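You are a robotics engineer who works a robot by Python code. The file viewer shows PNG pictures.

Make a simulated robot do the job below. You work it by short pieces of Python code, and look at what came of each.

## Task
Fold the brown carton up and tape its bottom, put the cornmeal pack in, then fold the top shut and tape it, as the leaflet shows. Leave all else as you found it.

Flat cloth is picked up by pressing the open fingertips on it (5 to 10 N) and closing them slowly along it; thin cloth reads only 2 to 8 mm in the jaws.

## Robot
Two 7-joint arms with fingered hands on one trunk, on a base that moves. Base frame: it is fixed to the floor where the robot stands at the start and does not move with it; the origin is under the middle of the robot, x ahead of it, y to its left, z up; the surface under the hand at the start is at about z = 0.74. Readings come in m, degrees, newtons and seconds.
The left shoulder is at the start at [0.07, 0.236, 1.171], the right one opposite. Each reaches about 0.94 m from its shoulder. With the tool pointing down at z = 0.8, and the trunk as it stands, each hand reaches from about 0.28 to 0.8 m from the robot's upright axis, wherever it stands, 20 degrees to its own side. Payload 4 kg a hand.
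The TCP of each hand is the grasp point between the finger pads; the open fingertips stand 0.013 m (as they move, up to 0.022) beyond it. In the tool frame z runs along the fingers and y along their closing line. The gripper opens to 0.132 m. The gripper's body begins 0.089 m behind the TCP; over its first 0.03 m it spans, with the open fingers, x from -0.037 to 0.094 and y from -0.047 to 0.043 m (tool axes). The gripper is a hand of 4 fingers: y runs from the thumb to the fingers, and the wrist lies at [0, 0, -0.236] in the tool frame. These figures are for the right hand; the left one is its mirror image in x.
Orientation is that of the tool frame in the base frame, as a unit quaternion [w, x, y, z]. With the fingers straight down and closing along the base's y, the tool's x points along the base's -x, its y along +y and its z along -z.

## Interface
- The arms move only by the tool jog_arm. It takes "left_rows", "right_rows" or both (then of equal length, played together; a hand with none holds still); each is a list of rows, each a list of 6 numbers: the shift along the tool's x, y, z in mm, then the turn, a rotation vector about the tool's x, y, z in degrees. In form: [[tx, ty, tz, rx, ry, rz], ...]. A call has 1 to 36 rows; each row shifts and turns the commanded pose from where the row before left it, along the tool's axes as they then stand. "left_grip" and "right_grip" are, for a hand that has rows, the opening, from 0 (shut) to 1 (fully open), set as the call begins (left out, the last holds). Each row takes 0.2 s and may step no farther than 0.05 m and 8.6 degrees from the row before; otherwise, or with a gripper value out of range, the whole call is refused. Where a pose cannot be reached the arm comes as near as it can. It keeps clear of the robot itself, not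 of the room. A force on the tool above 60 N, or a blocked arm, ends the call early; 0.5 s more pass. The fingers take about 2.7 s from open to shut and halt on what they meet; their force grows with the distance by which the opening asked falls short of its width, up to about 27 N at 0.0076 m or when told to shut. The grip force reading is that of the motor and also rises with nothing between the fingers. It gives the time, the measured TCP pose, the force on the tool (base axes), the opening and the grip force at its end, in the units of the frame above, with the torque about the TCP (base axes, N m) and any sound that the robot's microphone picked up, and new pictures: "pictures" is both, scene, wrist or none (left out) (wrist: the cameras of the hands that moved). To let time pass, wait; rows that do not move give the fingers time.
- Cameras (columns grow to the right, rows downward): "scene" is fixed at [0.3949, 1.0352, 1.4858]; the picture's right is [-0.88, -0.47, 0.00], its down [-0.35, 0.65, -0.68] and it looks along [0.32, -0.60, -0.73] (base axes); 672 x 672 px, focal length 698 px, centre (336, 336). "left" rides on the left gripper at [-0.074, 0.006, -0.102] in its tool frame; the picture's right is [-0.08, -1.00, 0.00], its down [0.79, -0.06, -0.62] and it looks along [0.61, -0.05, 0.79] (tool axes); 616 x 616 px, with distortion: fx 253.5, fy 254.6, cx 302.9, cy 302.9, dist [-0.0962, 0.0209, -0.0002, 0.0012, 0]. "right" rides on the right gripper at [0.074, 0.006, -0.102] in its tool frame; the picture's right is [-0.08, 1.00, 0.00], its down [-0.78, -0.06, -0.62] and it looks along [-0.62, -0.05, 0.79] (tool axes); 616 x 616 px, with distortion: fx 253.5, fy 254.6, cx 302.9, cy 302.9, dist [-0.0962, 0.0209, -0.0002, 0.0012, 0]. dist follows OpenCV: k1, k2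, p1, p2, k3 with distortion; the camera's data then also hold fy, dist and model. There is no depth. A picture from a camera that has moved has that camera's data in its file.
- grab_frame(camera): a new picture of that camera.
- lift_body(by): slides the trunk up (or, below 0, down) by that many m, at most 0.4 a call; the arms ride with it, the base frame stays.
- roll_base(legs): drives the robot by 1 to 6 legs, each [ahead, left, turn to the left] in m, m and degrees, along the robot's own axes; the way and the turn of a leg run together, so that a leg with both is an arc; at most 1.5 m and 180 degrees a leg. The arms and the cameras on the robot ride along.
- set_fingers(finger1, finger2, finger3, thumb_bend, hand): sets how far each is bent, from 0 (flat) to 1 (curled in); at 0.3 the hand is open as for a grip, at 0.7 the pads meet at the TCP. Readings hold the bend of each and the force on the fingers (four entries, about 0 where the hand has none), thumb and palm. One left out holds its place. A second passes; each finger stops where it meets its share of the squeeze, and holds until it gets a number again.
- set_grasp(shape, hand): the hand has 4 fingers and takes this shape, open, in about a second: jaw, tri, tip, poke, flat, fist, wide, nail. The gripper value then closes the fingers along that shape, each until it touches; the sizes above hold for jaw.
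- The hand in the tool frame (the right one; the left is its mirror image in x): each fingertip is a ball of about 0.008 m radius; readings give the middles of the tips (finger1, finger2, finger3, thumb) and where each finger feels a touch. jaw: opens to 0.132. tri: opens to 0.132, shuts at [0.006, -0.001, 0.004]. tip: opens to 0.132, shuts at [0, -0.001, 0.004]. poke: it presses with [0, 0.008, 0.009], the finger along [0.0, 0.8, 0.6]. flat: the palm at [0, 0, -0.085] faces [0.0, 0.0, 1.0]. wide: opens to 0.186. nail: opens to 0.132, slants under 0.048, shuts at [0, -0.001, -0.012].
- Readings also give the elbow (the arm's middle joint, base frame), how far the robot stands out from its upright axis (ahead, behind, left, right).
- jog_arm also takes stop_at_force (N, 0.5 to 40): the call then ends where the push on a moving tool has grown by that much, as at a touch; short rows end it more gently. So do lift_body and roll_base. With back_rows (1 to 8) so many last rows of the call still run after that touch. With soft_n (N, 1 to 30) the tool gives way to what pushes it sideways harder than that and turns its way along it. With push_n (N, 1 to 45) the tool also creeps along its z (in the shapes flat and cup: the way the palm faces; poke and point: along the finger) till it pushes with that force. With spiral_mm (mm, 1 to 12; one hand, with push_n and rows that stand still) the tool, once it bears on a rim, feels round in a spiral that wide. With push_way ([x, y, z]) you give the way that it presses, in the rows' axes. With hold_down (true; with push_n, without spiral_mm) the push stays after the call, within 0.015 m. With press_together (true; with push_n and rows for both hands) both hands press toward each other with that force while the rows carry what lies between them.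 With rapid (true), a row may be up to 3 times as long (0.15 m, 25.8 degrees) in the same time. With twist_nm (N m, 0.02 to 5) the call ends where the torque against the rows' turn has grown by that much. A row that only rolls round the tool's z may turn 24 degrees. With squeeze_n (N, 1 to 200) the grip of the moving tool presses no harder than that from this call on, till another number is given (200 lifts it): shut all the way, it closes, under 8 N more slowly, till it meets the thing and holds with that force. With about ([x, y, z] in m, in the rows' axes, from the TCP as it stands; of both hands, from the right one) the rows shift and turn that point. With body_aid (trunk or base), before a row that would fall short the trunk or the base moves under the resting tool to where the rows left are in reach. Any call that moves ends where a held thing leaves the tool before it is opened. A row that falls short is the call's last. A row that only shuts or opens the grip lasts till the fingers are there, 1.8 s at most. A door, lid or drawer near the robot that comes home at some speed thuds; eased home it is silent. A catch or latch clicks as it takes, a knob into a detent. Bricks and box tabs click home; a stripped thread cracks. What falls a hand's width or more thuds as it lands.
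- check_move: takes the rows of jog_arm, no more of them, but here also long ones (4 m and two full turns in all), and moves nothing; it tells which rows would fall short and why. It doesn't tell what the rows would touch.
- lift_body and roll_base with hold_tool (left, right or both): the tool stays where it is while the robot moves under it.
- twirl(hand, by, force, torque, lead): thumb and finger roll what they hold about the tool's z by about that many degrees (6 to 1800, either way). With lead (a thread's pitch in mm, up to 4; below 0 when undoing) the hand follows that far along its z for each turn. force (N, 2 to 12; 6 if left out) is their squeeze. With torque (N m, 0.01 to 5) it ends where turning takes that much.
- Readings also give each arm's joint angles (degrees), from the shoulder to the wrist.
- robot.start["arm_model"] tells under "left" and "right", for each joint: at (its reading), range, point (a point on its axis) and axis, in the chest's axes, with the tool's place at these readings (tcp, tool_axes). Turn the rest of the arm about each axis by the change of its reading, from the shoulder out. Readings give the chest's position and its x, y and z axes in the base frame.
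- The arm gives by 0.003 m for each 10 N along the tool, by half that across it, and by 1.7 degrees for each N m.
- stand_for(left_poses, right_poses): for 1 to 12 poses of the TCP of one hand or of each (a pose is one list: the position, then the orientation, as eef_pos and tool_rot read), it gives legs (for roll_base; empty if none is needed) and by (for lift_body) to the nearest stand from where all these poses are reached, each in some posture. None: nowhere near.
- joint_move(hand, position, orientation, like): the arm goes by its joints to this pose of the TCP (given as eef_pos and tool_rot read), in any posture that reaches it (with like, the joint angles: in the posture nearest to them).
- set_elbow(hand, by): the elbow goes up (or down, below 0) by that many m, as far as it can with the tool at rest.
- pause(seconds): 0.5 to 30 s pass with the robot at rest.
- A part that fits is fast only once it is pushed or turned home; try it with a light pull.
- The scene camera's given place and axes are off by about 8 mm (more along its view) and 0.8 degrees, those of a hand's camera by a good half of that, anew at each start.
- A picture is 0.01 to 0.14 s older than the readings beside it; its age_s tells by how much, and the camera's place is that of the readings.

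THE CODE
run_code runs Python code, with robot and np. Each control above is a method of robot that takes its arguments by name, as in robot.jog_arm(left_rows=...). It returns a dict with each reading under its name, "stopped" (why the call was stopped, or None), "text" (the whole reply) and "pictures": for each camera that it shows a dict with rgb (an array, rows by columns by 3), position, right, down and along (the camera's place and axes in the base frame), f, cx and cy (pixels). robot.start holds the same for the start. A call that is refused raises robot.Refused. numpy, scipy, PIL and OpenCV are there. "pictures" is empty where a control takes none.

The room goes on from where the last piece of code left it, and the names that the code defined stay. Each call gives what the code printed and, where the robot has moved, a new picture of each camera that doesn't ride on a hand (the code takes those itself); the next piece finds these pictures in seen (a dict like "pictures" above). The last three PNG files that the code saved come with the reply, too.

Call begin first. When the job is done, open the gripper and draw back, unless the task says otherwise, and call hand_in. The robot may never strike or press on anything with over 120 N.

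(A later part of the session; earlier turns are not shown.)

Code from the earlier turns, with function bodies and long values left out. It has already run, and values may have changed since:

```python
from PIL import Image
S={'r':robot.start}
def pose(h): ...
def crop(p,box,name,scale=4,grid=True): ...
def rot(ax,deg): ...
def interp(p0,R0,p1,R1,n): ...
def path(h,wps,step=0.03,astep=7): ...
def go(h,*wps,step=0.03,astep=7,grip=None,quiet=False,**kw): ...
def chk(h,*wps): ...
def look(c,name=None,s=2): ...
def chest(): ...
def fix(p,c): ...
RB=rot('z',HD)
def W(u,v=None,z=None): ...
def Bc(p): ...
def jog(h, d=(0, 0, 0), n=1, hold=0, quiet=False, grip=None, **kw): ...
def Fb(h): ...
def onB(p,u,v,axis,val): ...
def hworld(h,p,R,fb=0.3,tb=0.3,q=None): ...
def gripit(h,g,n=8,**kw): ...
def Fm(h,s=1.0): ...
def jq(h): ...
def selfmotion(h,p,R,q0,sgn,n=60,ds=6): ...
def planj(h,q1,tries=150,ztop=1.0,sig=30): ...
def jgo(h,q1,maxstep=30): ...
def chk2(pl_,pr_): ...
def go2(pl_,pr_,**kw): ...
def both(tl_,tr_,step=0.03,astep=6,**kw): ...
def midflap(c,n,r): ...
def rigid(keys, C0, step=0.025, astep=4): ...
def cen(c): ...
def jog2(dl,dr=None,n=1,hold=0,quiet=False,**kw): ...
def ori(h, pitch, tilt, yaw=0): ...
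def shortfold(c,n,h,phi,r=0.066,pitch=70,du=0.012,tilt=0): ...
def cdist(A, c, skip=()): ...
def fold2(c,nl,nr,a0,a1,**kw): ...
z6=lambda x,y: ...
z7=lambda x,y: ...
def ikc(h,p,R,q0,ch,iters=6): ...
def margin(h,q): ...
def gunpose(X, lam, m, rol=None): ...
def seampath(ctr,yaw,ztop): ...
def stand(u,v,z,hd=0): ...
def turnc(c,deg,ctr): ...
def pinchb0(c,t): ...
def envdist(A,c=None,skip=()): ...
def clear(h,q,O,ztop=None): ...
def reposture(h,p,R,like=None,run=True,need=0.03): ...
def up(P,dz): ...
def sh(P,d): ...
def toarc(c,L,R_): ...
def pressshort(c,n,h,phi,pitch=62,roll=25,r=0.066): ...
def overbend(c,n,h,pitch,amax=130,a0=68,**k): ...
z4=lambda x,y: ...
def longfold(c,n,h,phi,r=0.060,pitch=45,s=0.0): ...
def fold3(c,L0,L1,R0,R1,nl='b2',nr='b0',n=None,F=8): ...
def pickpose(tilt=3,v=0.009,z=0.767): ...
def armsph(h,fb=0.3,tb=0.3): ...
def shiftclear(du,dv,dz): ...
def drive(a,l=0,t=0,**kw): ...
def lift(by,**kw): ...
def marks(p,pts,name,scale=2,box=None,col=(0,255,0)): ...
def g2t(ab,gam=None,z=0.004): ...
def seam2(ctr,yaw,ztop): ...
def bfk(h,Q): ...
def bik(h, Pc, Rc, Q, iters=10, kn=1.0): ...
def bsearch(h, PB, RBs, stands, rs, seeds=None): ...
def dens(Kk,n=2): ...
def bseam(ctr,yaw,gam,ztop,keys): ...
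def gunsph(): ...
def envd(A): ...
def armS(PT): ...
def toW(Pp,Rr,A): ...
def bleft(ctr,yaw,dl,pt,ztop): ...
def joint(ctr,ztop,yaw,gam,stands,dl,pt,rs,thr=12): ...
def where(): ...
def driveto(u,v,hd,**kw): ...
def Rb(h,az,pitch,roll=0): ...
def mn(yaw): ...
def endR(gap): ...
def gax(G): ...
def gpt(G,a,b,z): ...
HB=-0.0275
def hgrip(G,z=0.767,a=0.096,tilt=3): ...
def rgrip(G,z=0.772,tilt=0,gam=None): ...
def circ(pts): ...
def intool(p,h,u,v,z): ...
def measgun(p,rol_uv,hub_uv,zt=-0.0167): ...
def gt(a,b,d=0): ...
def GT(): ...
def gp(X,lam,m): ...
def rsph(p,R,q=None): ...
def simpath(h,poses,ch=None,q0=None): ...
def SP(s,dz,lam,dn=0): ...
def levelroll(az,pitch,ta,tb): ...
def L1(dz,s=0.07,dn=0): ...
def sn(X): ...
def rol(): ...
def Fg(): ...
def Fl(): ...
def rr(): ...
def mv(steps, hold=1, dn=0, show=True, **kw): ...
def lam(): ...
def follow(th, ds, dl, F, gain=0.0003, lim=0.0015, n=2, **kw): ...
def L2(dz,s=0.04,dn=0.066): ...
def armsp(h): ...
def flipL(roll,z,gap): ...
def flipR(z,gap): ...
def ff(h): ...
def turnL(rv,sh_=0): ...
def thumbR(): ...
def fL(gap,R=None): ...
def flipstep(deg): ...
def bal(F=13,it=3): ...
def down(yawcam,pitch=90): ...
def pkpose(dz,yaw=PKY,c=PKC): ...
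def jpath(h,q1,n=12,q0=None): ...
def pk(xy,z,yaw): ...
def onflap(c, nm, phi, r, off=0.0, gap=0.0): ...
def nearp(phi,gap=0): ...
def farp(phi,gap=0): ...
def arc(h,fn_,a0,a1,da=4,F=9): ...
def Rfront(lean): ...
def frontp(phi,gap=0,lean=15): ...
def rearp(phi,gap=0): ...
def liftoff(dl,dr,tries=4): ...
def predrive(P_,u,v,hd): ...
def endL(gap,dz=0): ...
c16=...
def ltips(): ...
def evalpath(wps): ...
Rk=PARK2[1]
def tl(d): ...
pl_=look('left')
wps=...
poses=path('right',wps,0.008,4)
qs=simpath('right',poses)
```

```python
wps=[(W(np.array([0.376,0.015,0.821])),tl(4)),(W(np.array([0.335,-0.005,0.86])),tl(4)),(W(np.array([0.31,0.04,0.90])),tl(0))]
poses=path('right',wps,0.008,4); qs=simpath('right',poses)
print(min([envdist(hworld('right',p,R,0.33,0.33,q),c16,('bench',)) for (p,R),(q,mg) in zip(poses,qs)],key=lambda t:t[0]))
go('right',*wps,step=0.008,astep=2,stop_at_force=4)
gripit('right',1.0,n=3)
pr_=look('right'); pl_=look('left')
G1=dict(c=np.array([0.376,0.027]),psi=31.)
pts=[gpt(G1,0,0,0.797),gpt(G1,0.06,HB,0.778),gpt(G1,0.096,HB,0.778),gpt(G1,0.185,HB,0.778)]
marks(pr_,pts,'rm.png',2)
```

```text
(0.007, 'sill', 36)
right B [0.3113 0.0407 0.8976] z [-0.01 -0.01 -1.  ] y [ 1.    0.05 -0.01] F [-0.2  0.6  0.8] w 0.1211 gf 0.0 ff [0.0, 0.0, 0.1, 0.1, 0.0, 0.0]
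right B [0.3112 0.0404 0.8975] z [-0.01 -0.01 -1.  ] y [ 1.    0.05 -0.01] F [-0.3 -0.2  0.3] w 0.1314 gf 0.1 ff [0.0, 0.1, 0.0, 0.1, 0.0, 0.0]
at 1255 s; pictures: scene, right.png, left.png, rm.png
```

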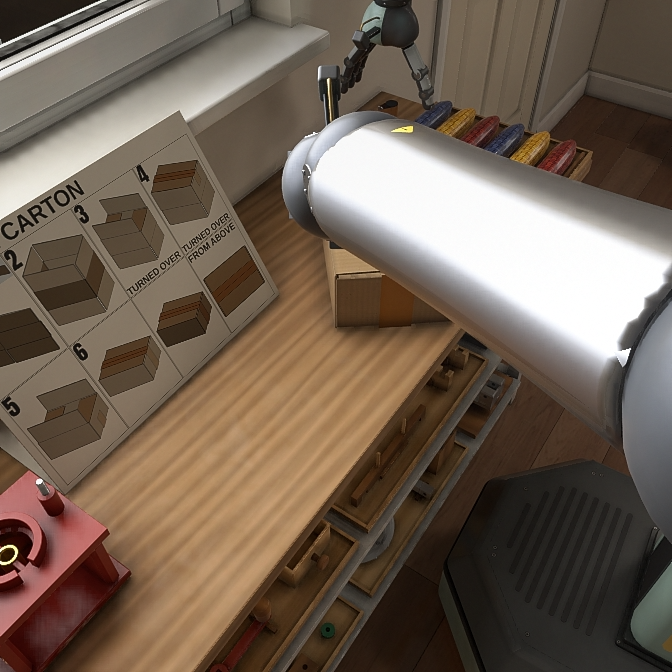

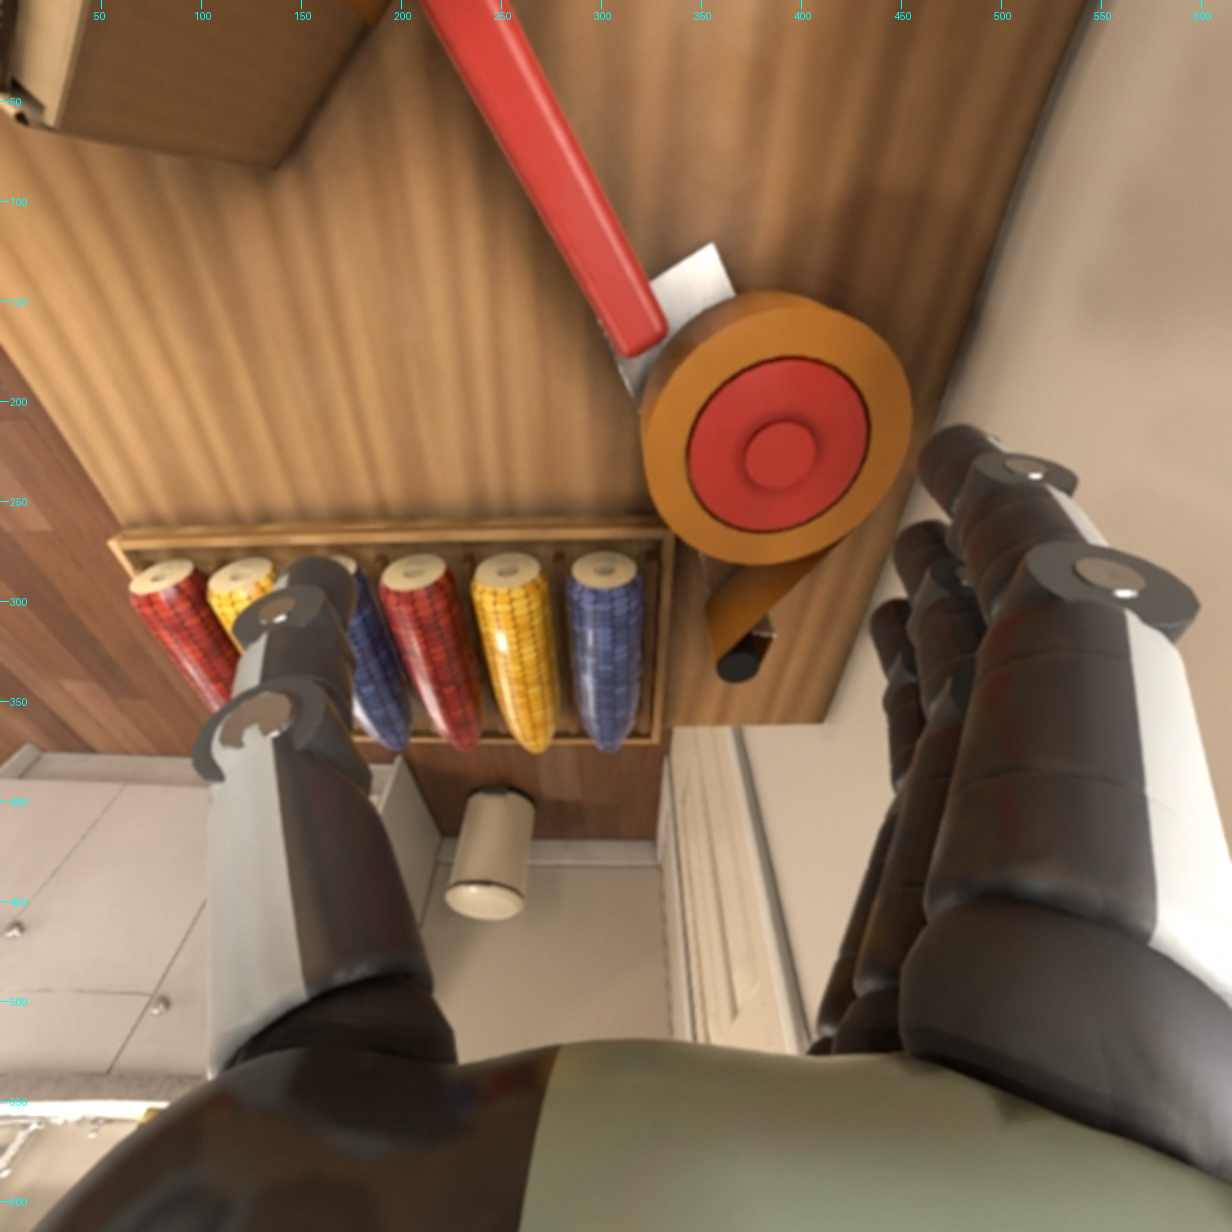

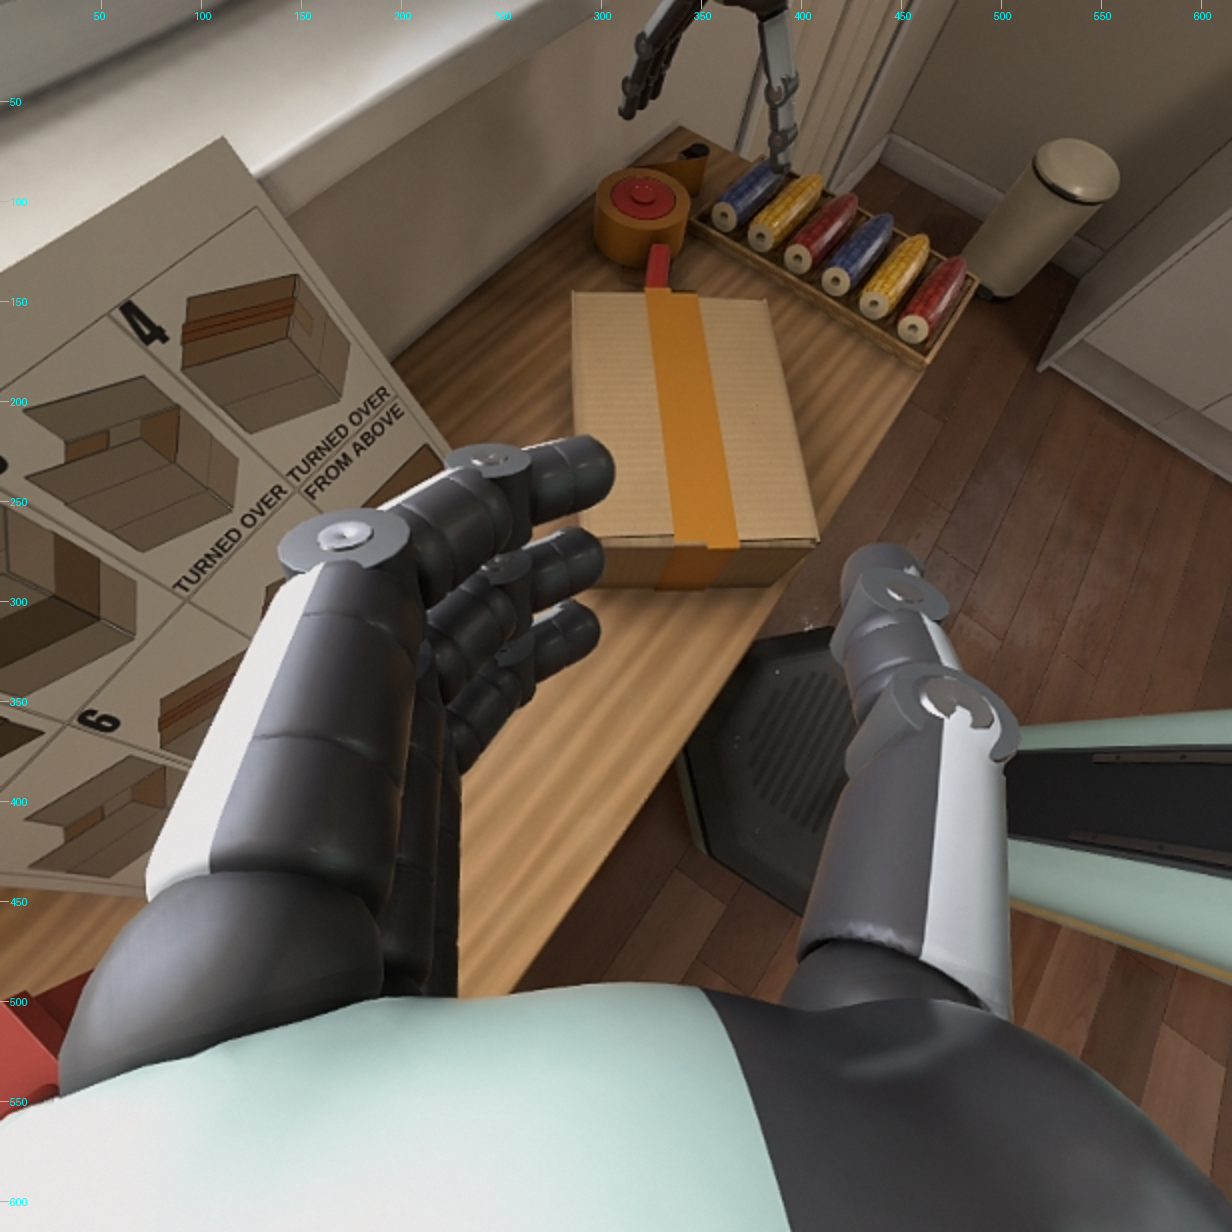

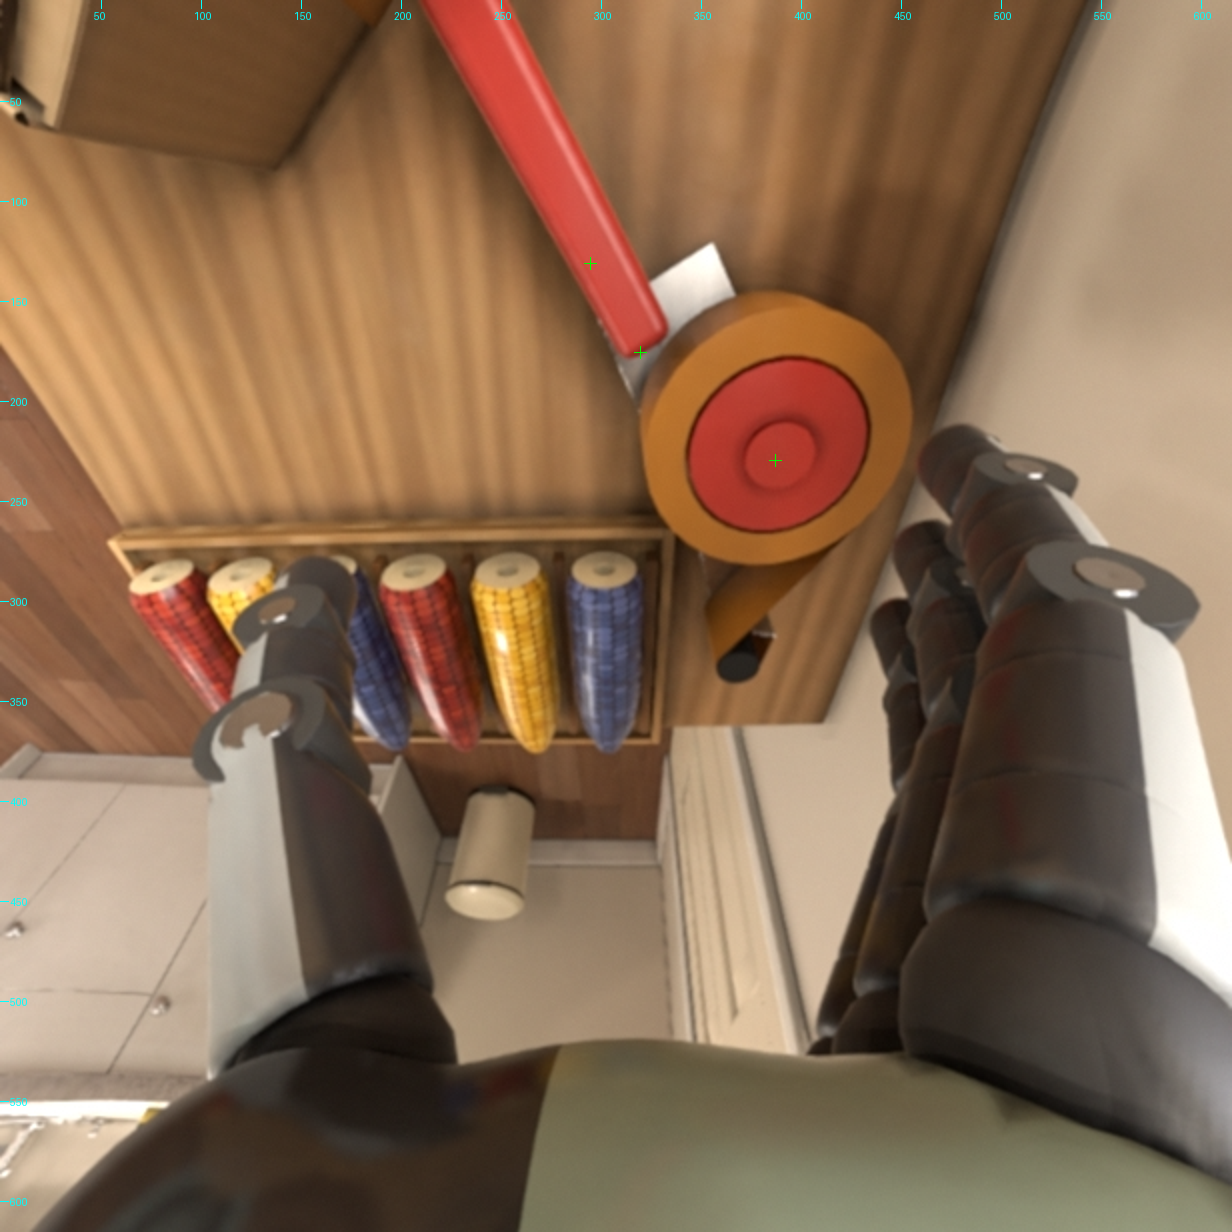

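```python
print(onB(pr_,389,227,2,0.803),onB(pr_,368,333,2,0.797))
h1=onB(pr_,319,165,2,0.783); h2=onB(pr_,234,3,2,0.783); print(h1,h2,np.degrees(np.arctan2(-(h2-h1)[0],(h2-h1)[1])))
print('tray',onB(pr_,337,265,2,0.76),onB(pr_,329,371,2,0.76),'bench end',onB(pr_,411,361,2,0.739),onB(pr_,340,363,2,0.739))
c=onB(pr_,389,227,2,0.803)[:2]; psi=np.degrees(np.arctan2(-(h2-h1)[0],(h2-h1)[1]))
G1=dict(c=c,psi=psi); A_,B_=gax(G1); print('handle b',(h1[:2]-c)@B_[:2],(h2[:2]-c)@B_[:2],'a',(h1[:2]-c)@A_[:2])
rol_=onB(pr_,368,333,2,0.797); print('roller a,b',(rol_[:2]-c)@A_[:2],(rol_[:2]-c)@B_[:2])
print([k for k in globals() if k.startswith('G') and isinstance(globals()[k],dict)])
s0=robot.start['pictures']['scene'] if 'pictures' in robot.start and 'scene' in robot.start['pictures'] else None
if s0 is not None:
    Image.fromarray(s0['rgb']).crop((280,40,500,230)).resize((1100,950),Image.BICUBIC).save('s0.png')
```

```text
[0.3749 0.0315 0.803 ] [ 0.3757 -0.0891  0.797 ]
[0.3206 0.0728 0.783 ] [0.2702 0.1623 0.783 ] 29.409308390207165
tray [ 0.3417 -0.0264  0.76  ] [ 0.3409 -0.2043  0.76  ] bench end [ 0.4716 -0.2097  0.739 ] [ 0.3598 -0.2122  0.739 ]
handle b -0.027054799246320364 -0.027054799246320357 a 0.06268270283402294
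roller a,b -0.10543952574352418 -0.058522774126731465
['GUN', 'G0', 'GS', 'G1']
at 1255 s; pictures: s0.png
```

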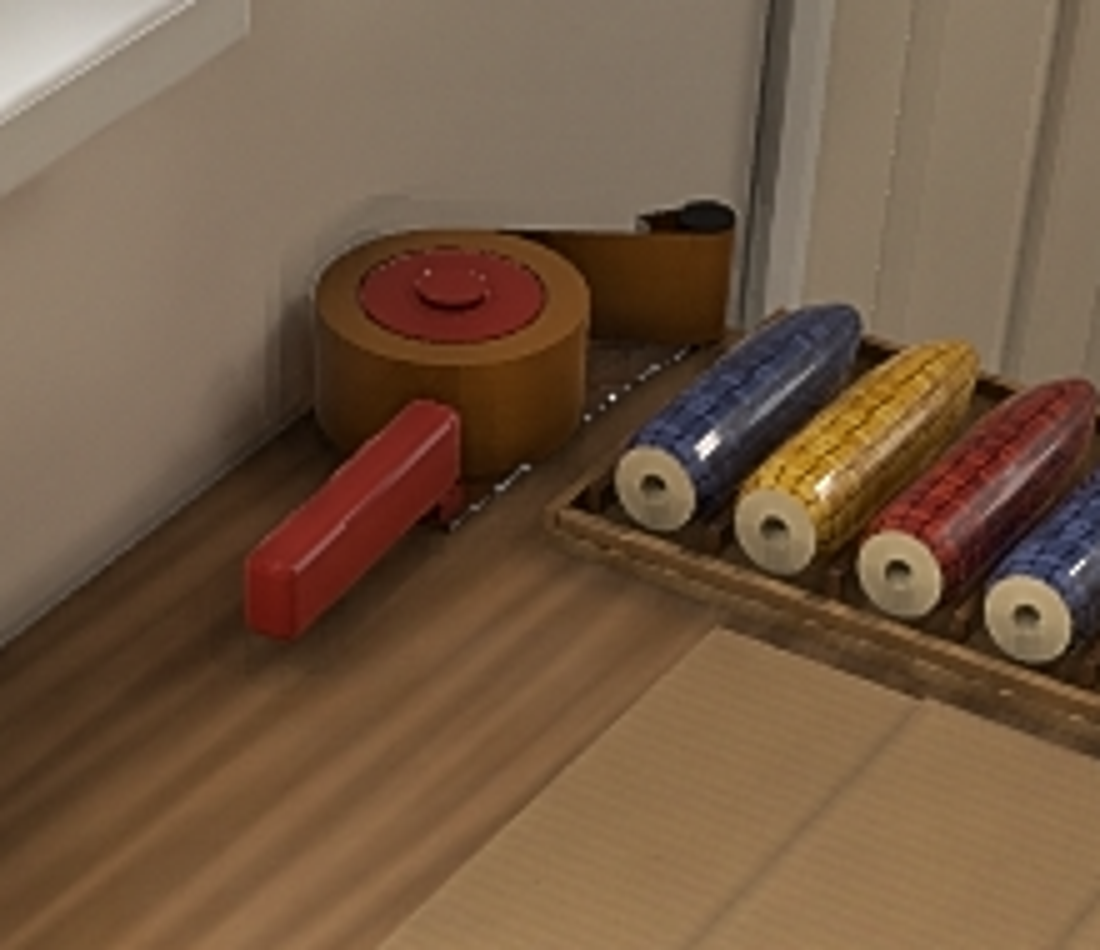

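```python
s0f=fix(dict(s0),'scene')
hub0=onB(s0f,370.2-0.5,97.2-0.5,2,0.803); a0=onB(s0f,366.3,121.1,2,0.783); a1=onB(s0f,333.9,151.9,2,0.783); r0=onB(s0f,420.9,82.3,2,0.797)
print(hub0,a0,a1,r0,np.degrees(np.arctan2(-(a1-a0)[0],(a1-a0)[1])),np.degrees(np.arctan2(-(a1-r0)[0],(a1-r0)[1])))
print('model angle roller->handle end at psi=0',np.degrees(np.arctan2(-(-0.027+0.0585),(0.185+0.105))))
def GG(u,v,psi): return dict(c=np.array([u,v]),psi=psi)
SL=[G1,GG(0.386,0.028,27),GG(0.400,0.015,25),GG(0.410,-0.02,21),GG(0.413,-0.058,14),GG(0.413,-0.078,8)]
c_,C_=chest()
pre=up(hgrip(G1),0.07)
for dz in (0,-0.025):
    q0=jq('right'); prev=pose('right'); print('dz',dz)
    for w in [pre]+[hgrip(G) for G in SL]:
        qs=simpath('right',interp(*prev,*w,10),(c_+[0,0,dz],C_),q0); q0=qs[-1][0]; prev=w
        H=hworld('right',*w,0.55,0.55); print(Bc(w[0]),q0.round(0),round(float(qs[-1][1])),envdist(H,None,('bench',)),cdist(H,c16,()))
chk('right',pre,*[hgrip(G) for G in SL]);
```

```text
[ 0.42  -0.077  0.803] [ 0.3943 -0.0264  0.783 ] [0.3846 0.0964 0.783 ] [ 0.3721 -0.1945  0.797 ] 4.482201226451259 -2.47526782455508
model angle roller->handle end at psi=0 -6.1992029837879095
dz 0
[0.3037 0.1015 0.841 ] [  91.   25. -117.   70.  -62.    8.  112.] 22 (0.065, 'sill', 26) (0.053, 'b2', 41)
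[0.3037 0.1015 0.771 ] [  80.   22. -112.   60.  -61.    4.  105.] 23 (0.072, 'sill', 43) (0.003, 'b2', 41)
[0.3177 0.101  0.771 ] [  80.   20. -111.   55.  -62.    5.  104.] 22 (0.06, 'sill', 43) (0.014, 'b2', 41)
[0.3343 0.0903 0.771 ] [  79.   18. -112.   48.  -62.    8.  102.] 22 (0.046, 'sill', 43) (0.034, 'b2', 41)
[0.3497 0.0597 0.771 ] [  79.   17. -113.   41.  -61.   12.  101.] 23 (0.033, 'sill', 40) (0.068, 'b2', 41)
[0.3629 0.0284 0.771 ] [  79.   15. -117.   33.  -60.   17.  104.] 24 (0.025, 'sill', 40) (0.104, 'b2', 41)
[0.3722 0.0132 0.771 ] [  79.   13. -125.   27.  -57.   25.  112.] 22 (0.023, 'sill', 40) (0.126, 'b2', 41)
dz -0.025
[0.3037 0.1015 0.841 ] [  95.   25. -118.   73.  -63.   10.  113.] 21 (0.065, 'sill', 26) (0.053, 'b2', 41)
[0.3037 0.1015 0.771 ] [  84.   23. -114.   64.  -61.    5.  108.] 23 (0.072, 'sill', 43) (0.003, 'b2', 41)
[0.3177 0.101  0.771 ] [  83.   21. -113.   59.  -62.    6.  107.] 22 (0.06, 'sill', 43) (0.014, 'b2', 41)
[0.3343 0.0903 0.771 ] [  83.   19. -113.   53.  -62.    9.  105.] 22 (0.046, 'sill', 43) (0.034, 'b2', 41)
[0.3497 0.0597 0.771 ] [  82.   19. -114.   46.  -62.   12.  104.] 22 (0.033, 'sill', 40) (0.068, 'b2', 41)
[0.3629 0.0284 0.771 ] [  82.   18. -116.   39.  -62.   16.  106.] 22 (0.025, 'sill', 40) (0.104, 'b2', 41)
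[0.3722 0.0132 0.771 ] [  81.   16. -120.   32.  -61.   20.  110.] 23 (0.023, 'sill', 40) (0.126, 'b2', 41)
8 rows: every row is in reach
right fingertips at the last pose, as now bent (base frame): [[0.962, -0.004, 0.77], [0.963, -0.027, 0.77], [0.963, -0.05, 0.77], [0.813, -0.031, 0.763]]
at 1255 s; pictures: scene
```

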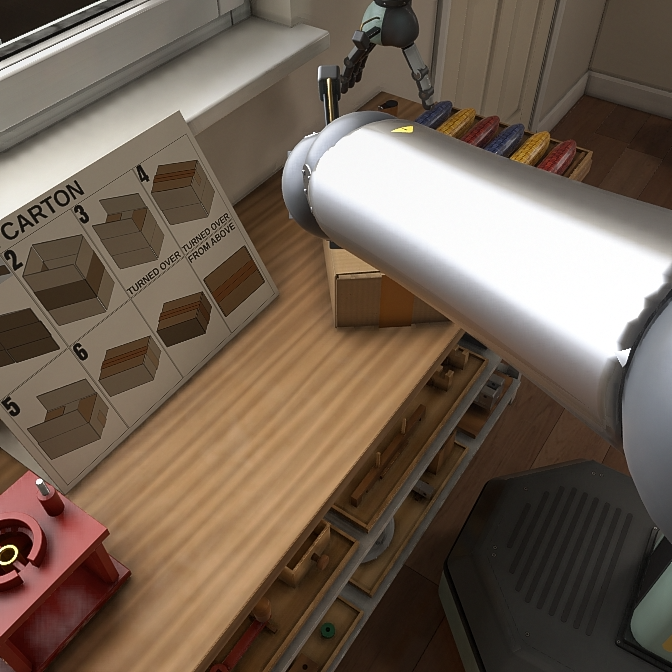

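```python
lift(-0.022)
go('right',pre,step=0.015,astep=5,grip=0.42)
gripit('right',0.42,n=4)
go('right',up(hgrip(G1),0.03),step=0.01,stop_at_force=4)
pr_=look('right')
p,R=pose('right'); T=np.array(S['r']['right_fingertips']); A_,B_=gax(G1)
print([( round(float((Bc(p+R@t)[:2]-G1['c'])@A_[:2]),3), round(float((Bc(p+R@t)[:2]-G1['c'])@B_[:2]),3)) for t in T])
marks(pr_,[gpt(G1,a,-0.027,0.783) for a in (0.063,0.096,0.13,0.16)]+[np.r_[Bc(p+R@t)[:2],0.767] for t in T],'rm.png',2)
```

```text
chest [-0.3334  0.2702  1.2533]
right B [0.3035 0.1022 0.8402] z [ 0.04  0.02 -1.  ] y [0.87 0.49 0.05] F [ 0.  -0.2  0.1] w 0.0641 gf 6.0 ff [0.1, 0.1, 0.1, 0.0, 0.0, 0.0]
right B [0.3054 0.1016 0.8398] z [ 0.04  0.02 -1.  ] y [0.87 0.49 0.05] F [-0.5  0.  -0.7] w 0.0561 gf 0.0 ff [0.1, 0.1, 0.0, 0.0, 0.0, 0.0]
right B [0.302  0.1017 0.8019] z [ 0.05  0.03 -1.  ] y [0.87 0.5  0.06] F [ 0.1 -0.7 -0.5] w 0.0561 gf 0.2 ff [0.0, 0.0, 0.1, 0.1, 0.0, 0.0]
[(0.12, 0.006), (0.097, 0.006), (0.074, 0.007), (0.097, -0.067)]
at 1261 s; pictures: scene, right.png, rm.png
```

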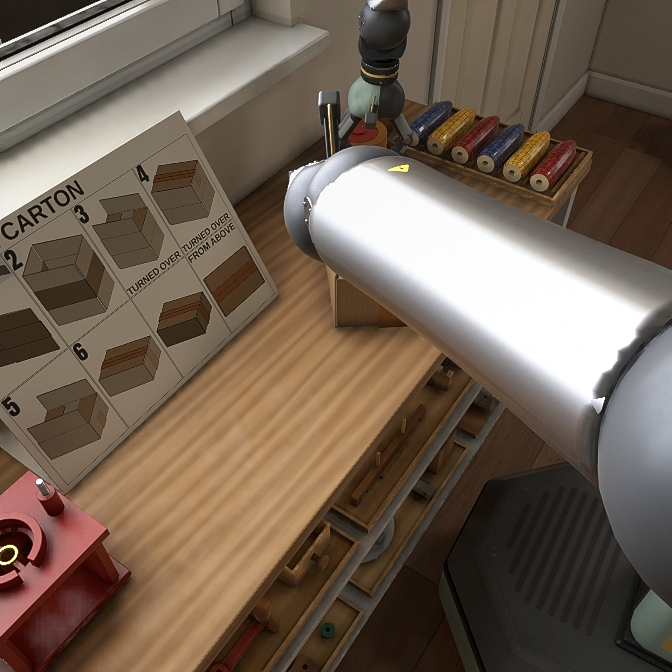

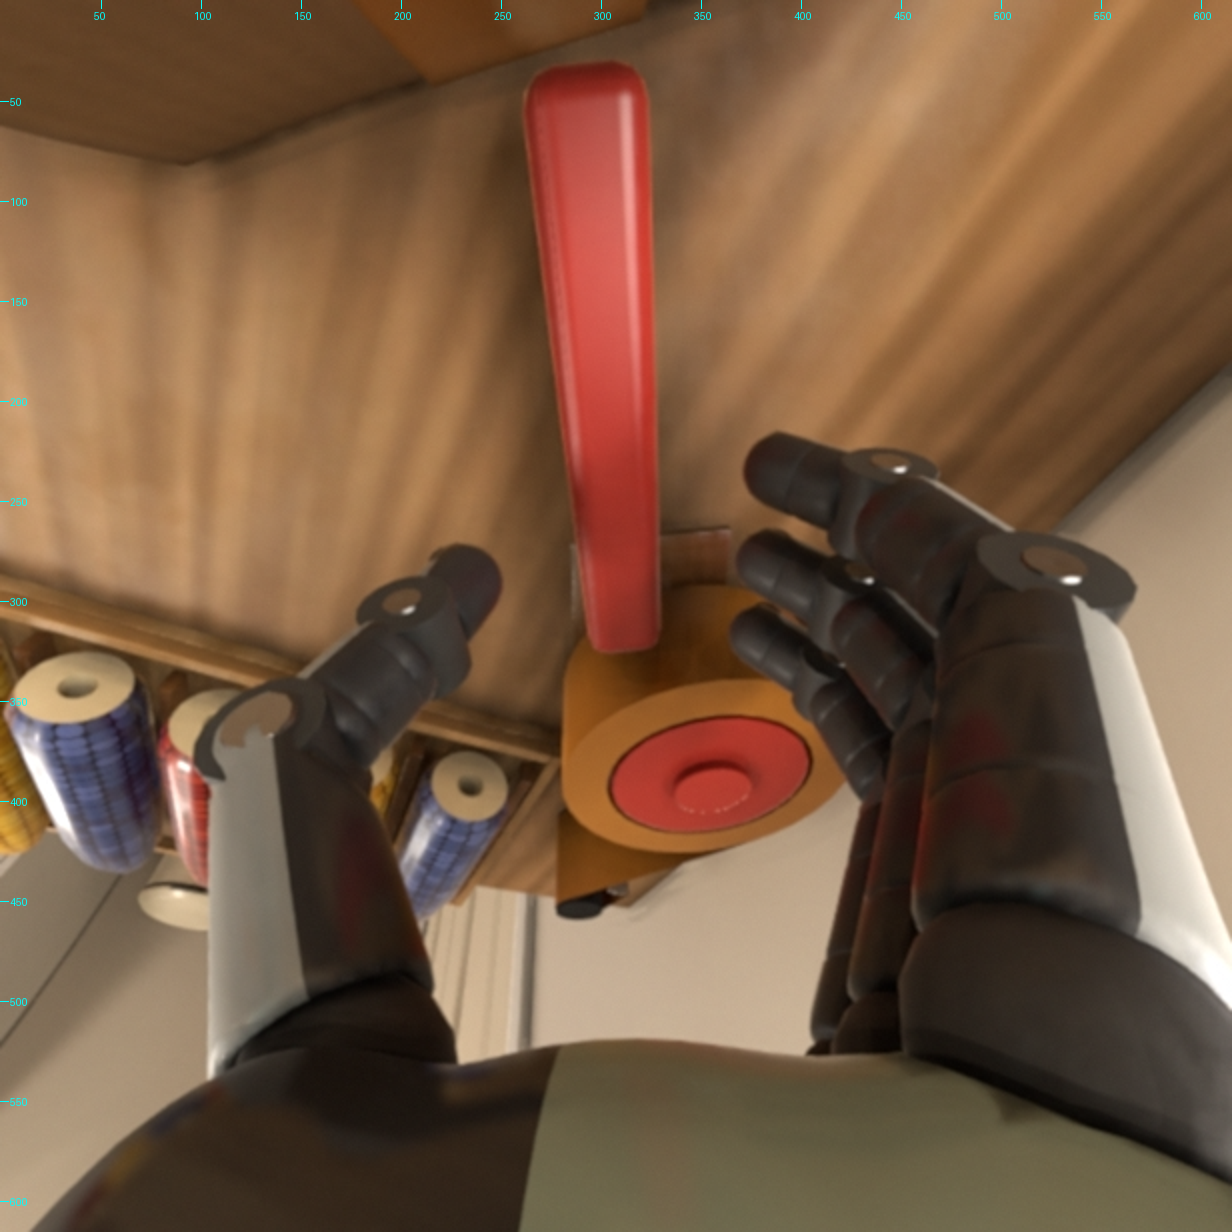

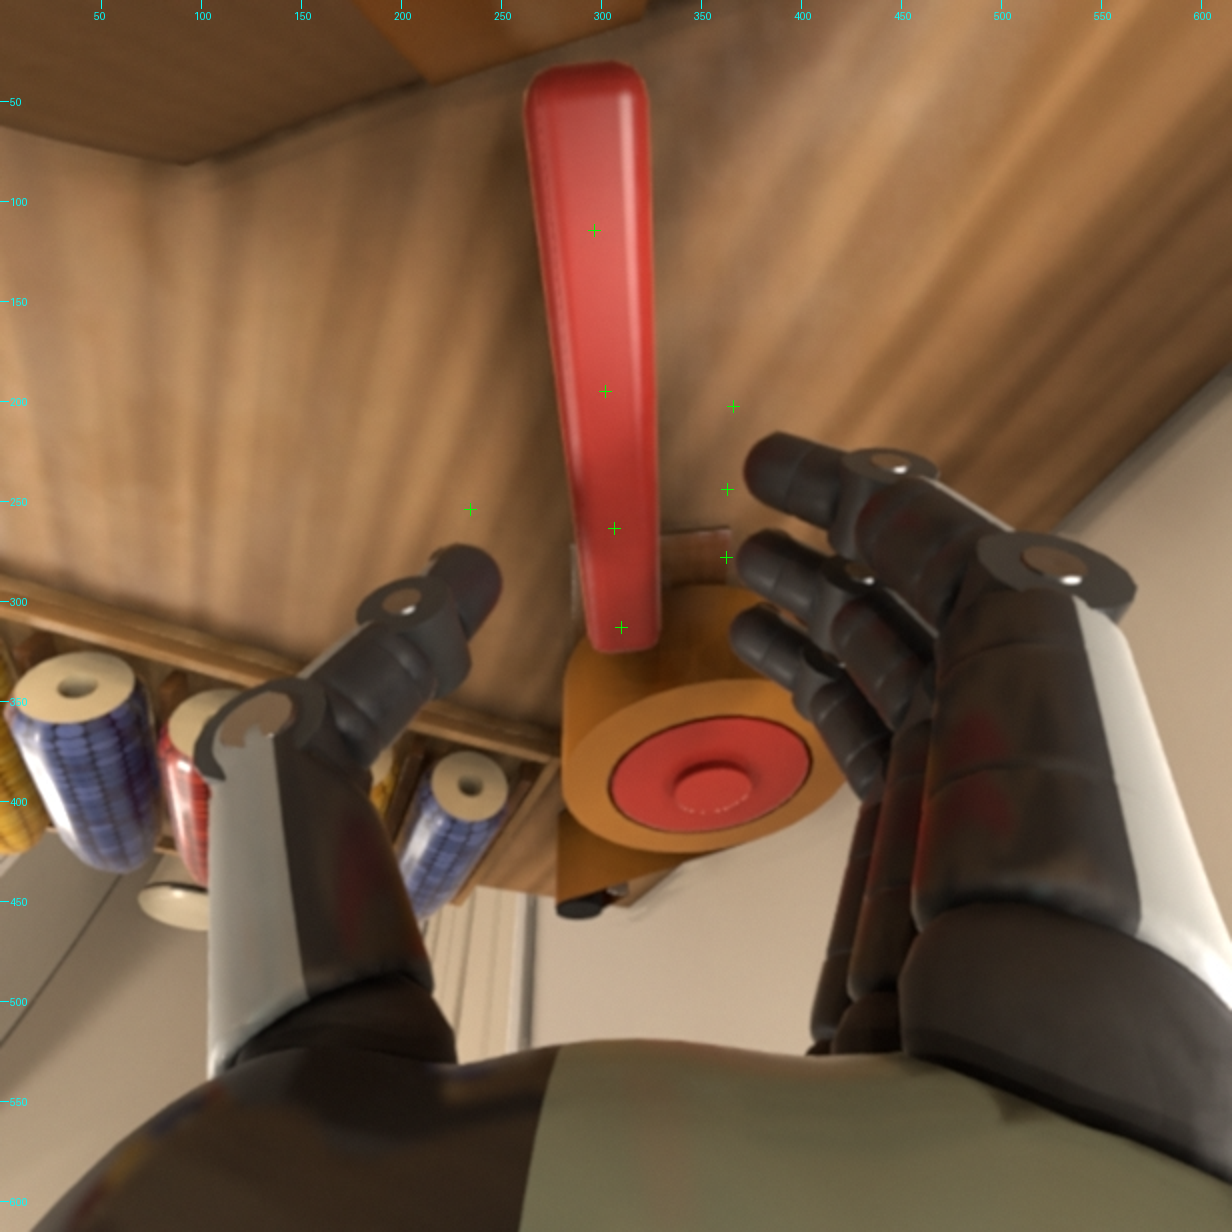

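```python
go('right',sh(hgrip(G1),B_*0.0015),step=0.008,stop_at_force=4)
gripit('right',0.0,n=9)
print(Fm('right',0.5))
pr_=look('right'); pl_=look('left')
```

```text
right B [0.3058 0.1024 0.7692] z [ 0.05  0.02 -1.  ] y [0.87 0.49 0.05] F [-0.2 -0.   0.9] w 0.0561 gf 0.0 ff [0.1, 0.0, 0.0, 0.0, 0.0, 0.0]
right B [0.3058 0.1026 0.7691] z [ 0.05  0.02 -1.  ] y [0.87 0.49 0.06] F [-1.5 -0.4  0.3] w 0.018 gf 27.5 ff [9.0, 8.3, 7.1, 0.0, 25.2, 0.1]
[-0.2  0.4 -0.8]
at 1266 s; pictures: scene, right.png, left.png
```

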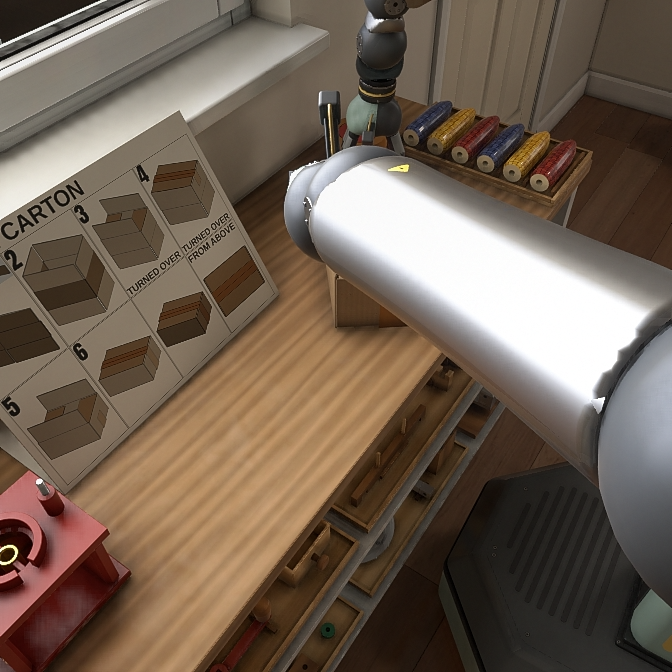

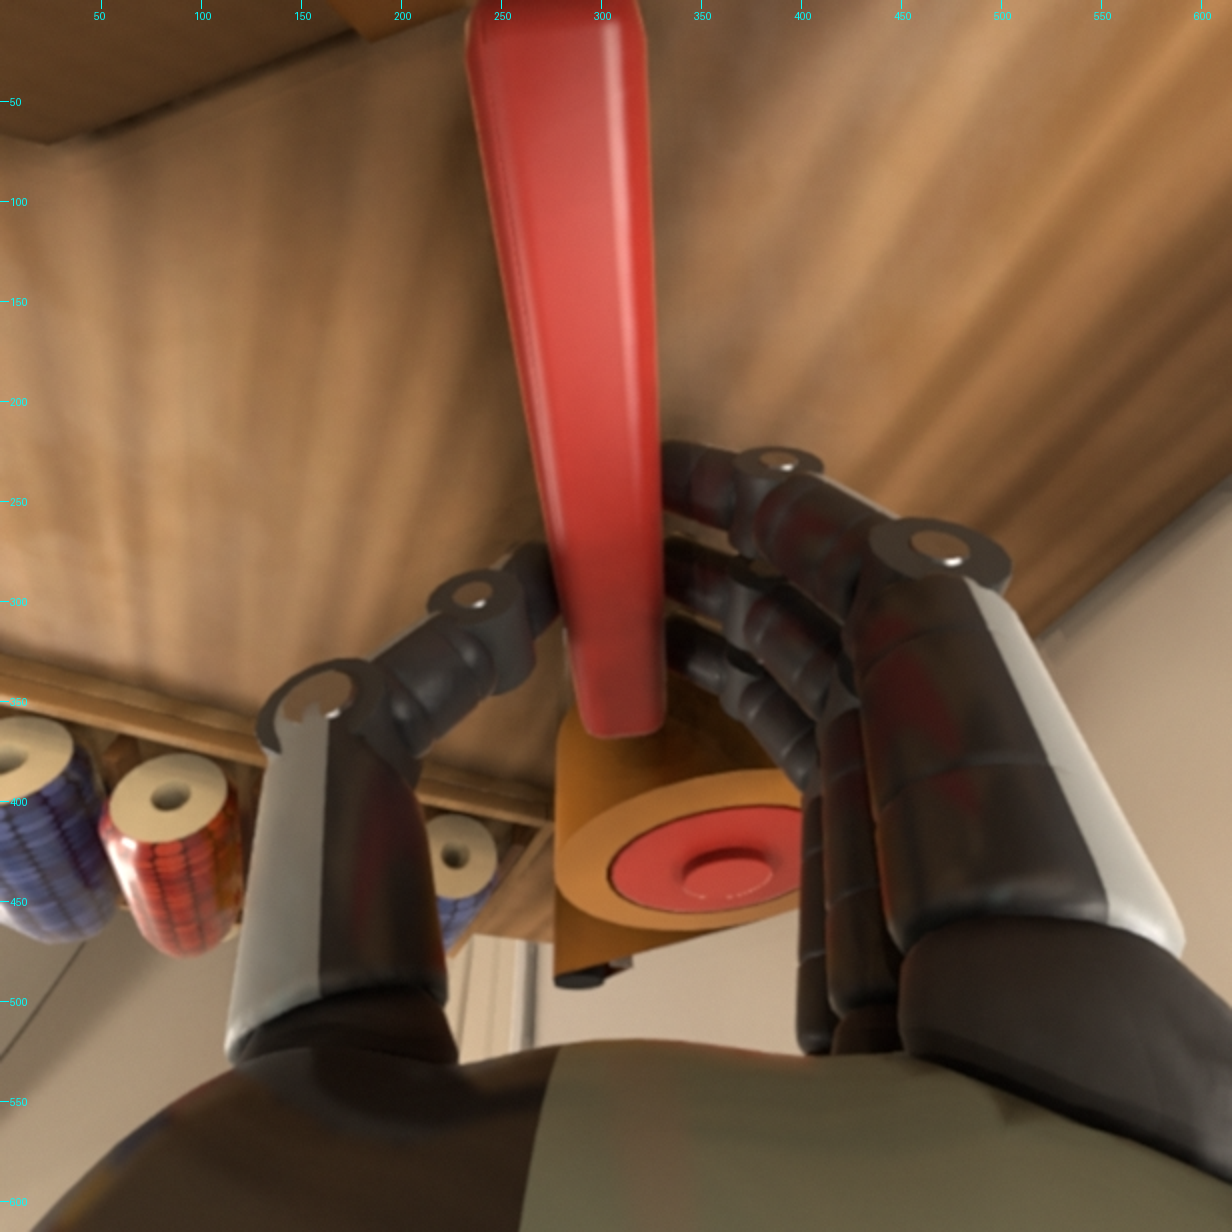

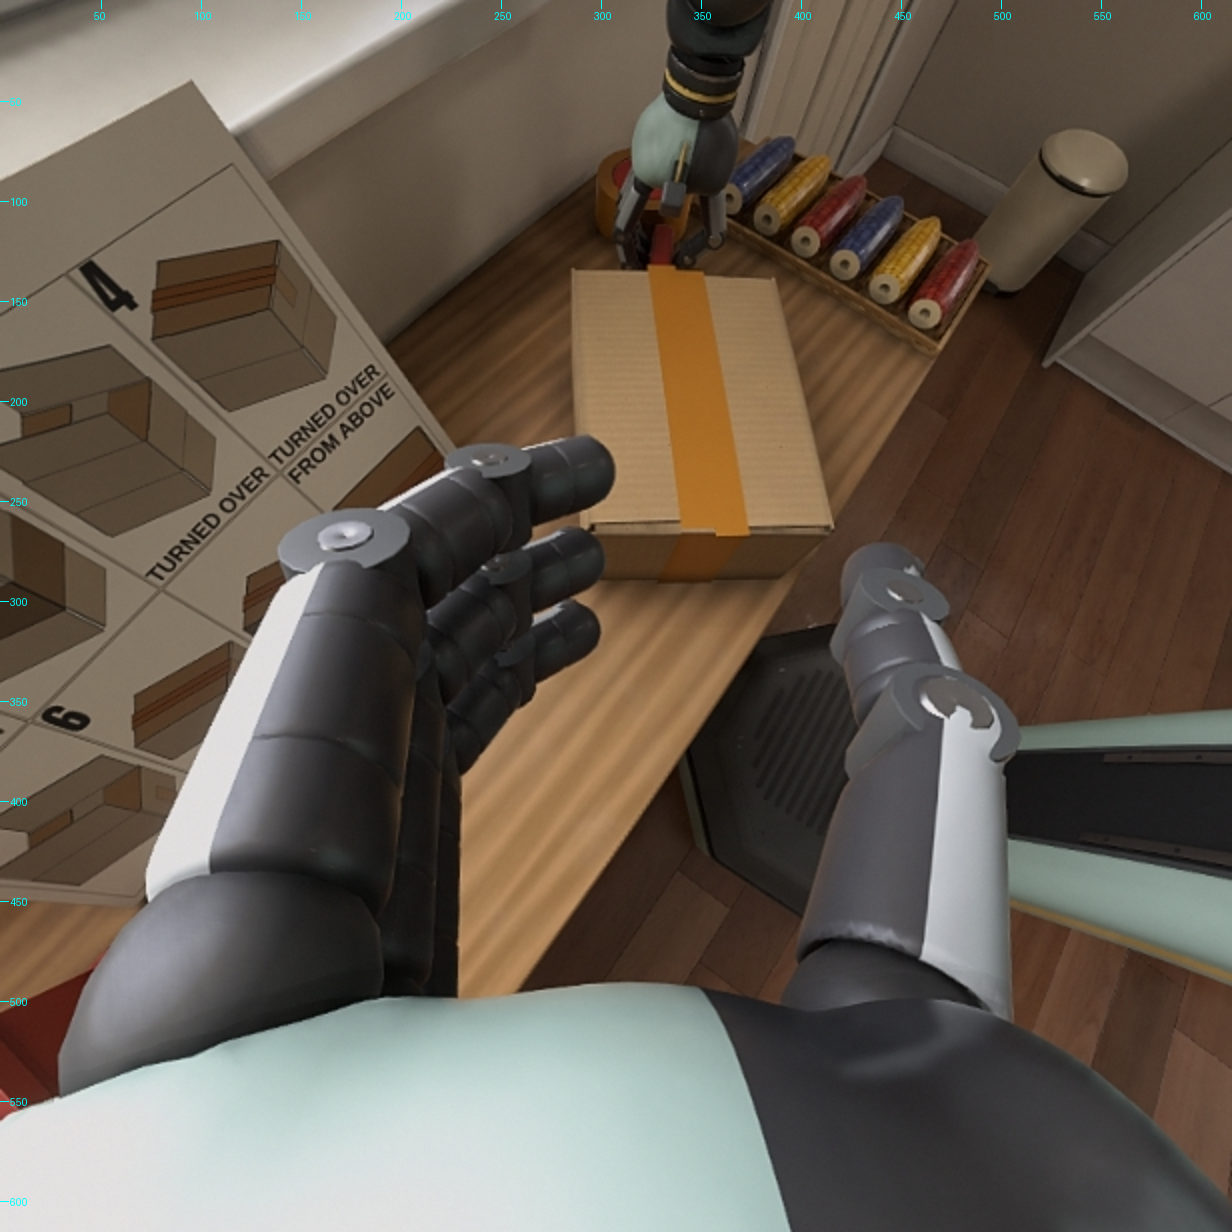

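```python
PG=pose('right')
def gslide(G):
    Q=rot('z',G['psi']-G1['psi']); X=Bc(PG[0]); Y=np.r_[G['c'],0]+Q@(X-np.r_[G1['c'],0])
    return (W(Y),RB@Q@RB.T@PG[1])
go('right',*[gslide(G) for G in SL[1:4]],step=0.006,astep=1.5,stop_at_force=8)
print(Fm('right',0.5))
pr_=look('right'); pl_=look('left'); crop(pl_,(270,20,430,180),'lc.png',6)
marks(pr_,[gpt(SL[3],0,0,0.803),gpt(SL[3],-0.1054,-0.0585,0.797),gpt(SL[3],0.063,-0.027,0.783)],'rm.png',2)
```

```text
right B [0.3508 0.0608 0.7687] z [ 0.05  0.02 -1.  ] y [0.93 0.36 0.05] F [0.3 0.4 0.3] w 0.018 gf 27.4 ff [9.1, 8.2, 8.5, 0.0, 25.5, 0.0]
[0.1 0.1 0.4]
at 1270 s; pictures: scene, left.png, lc.png, rm.png
```

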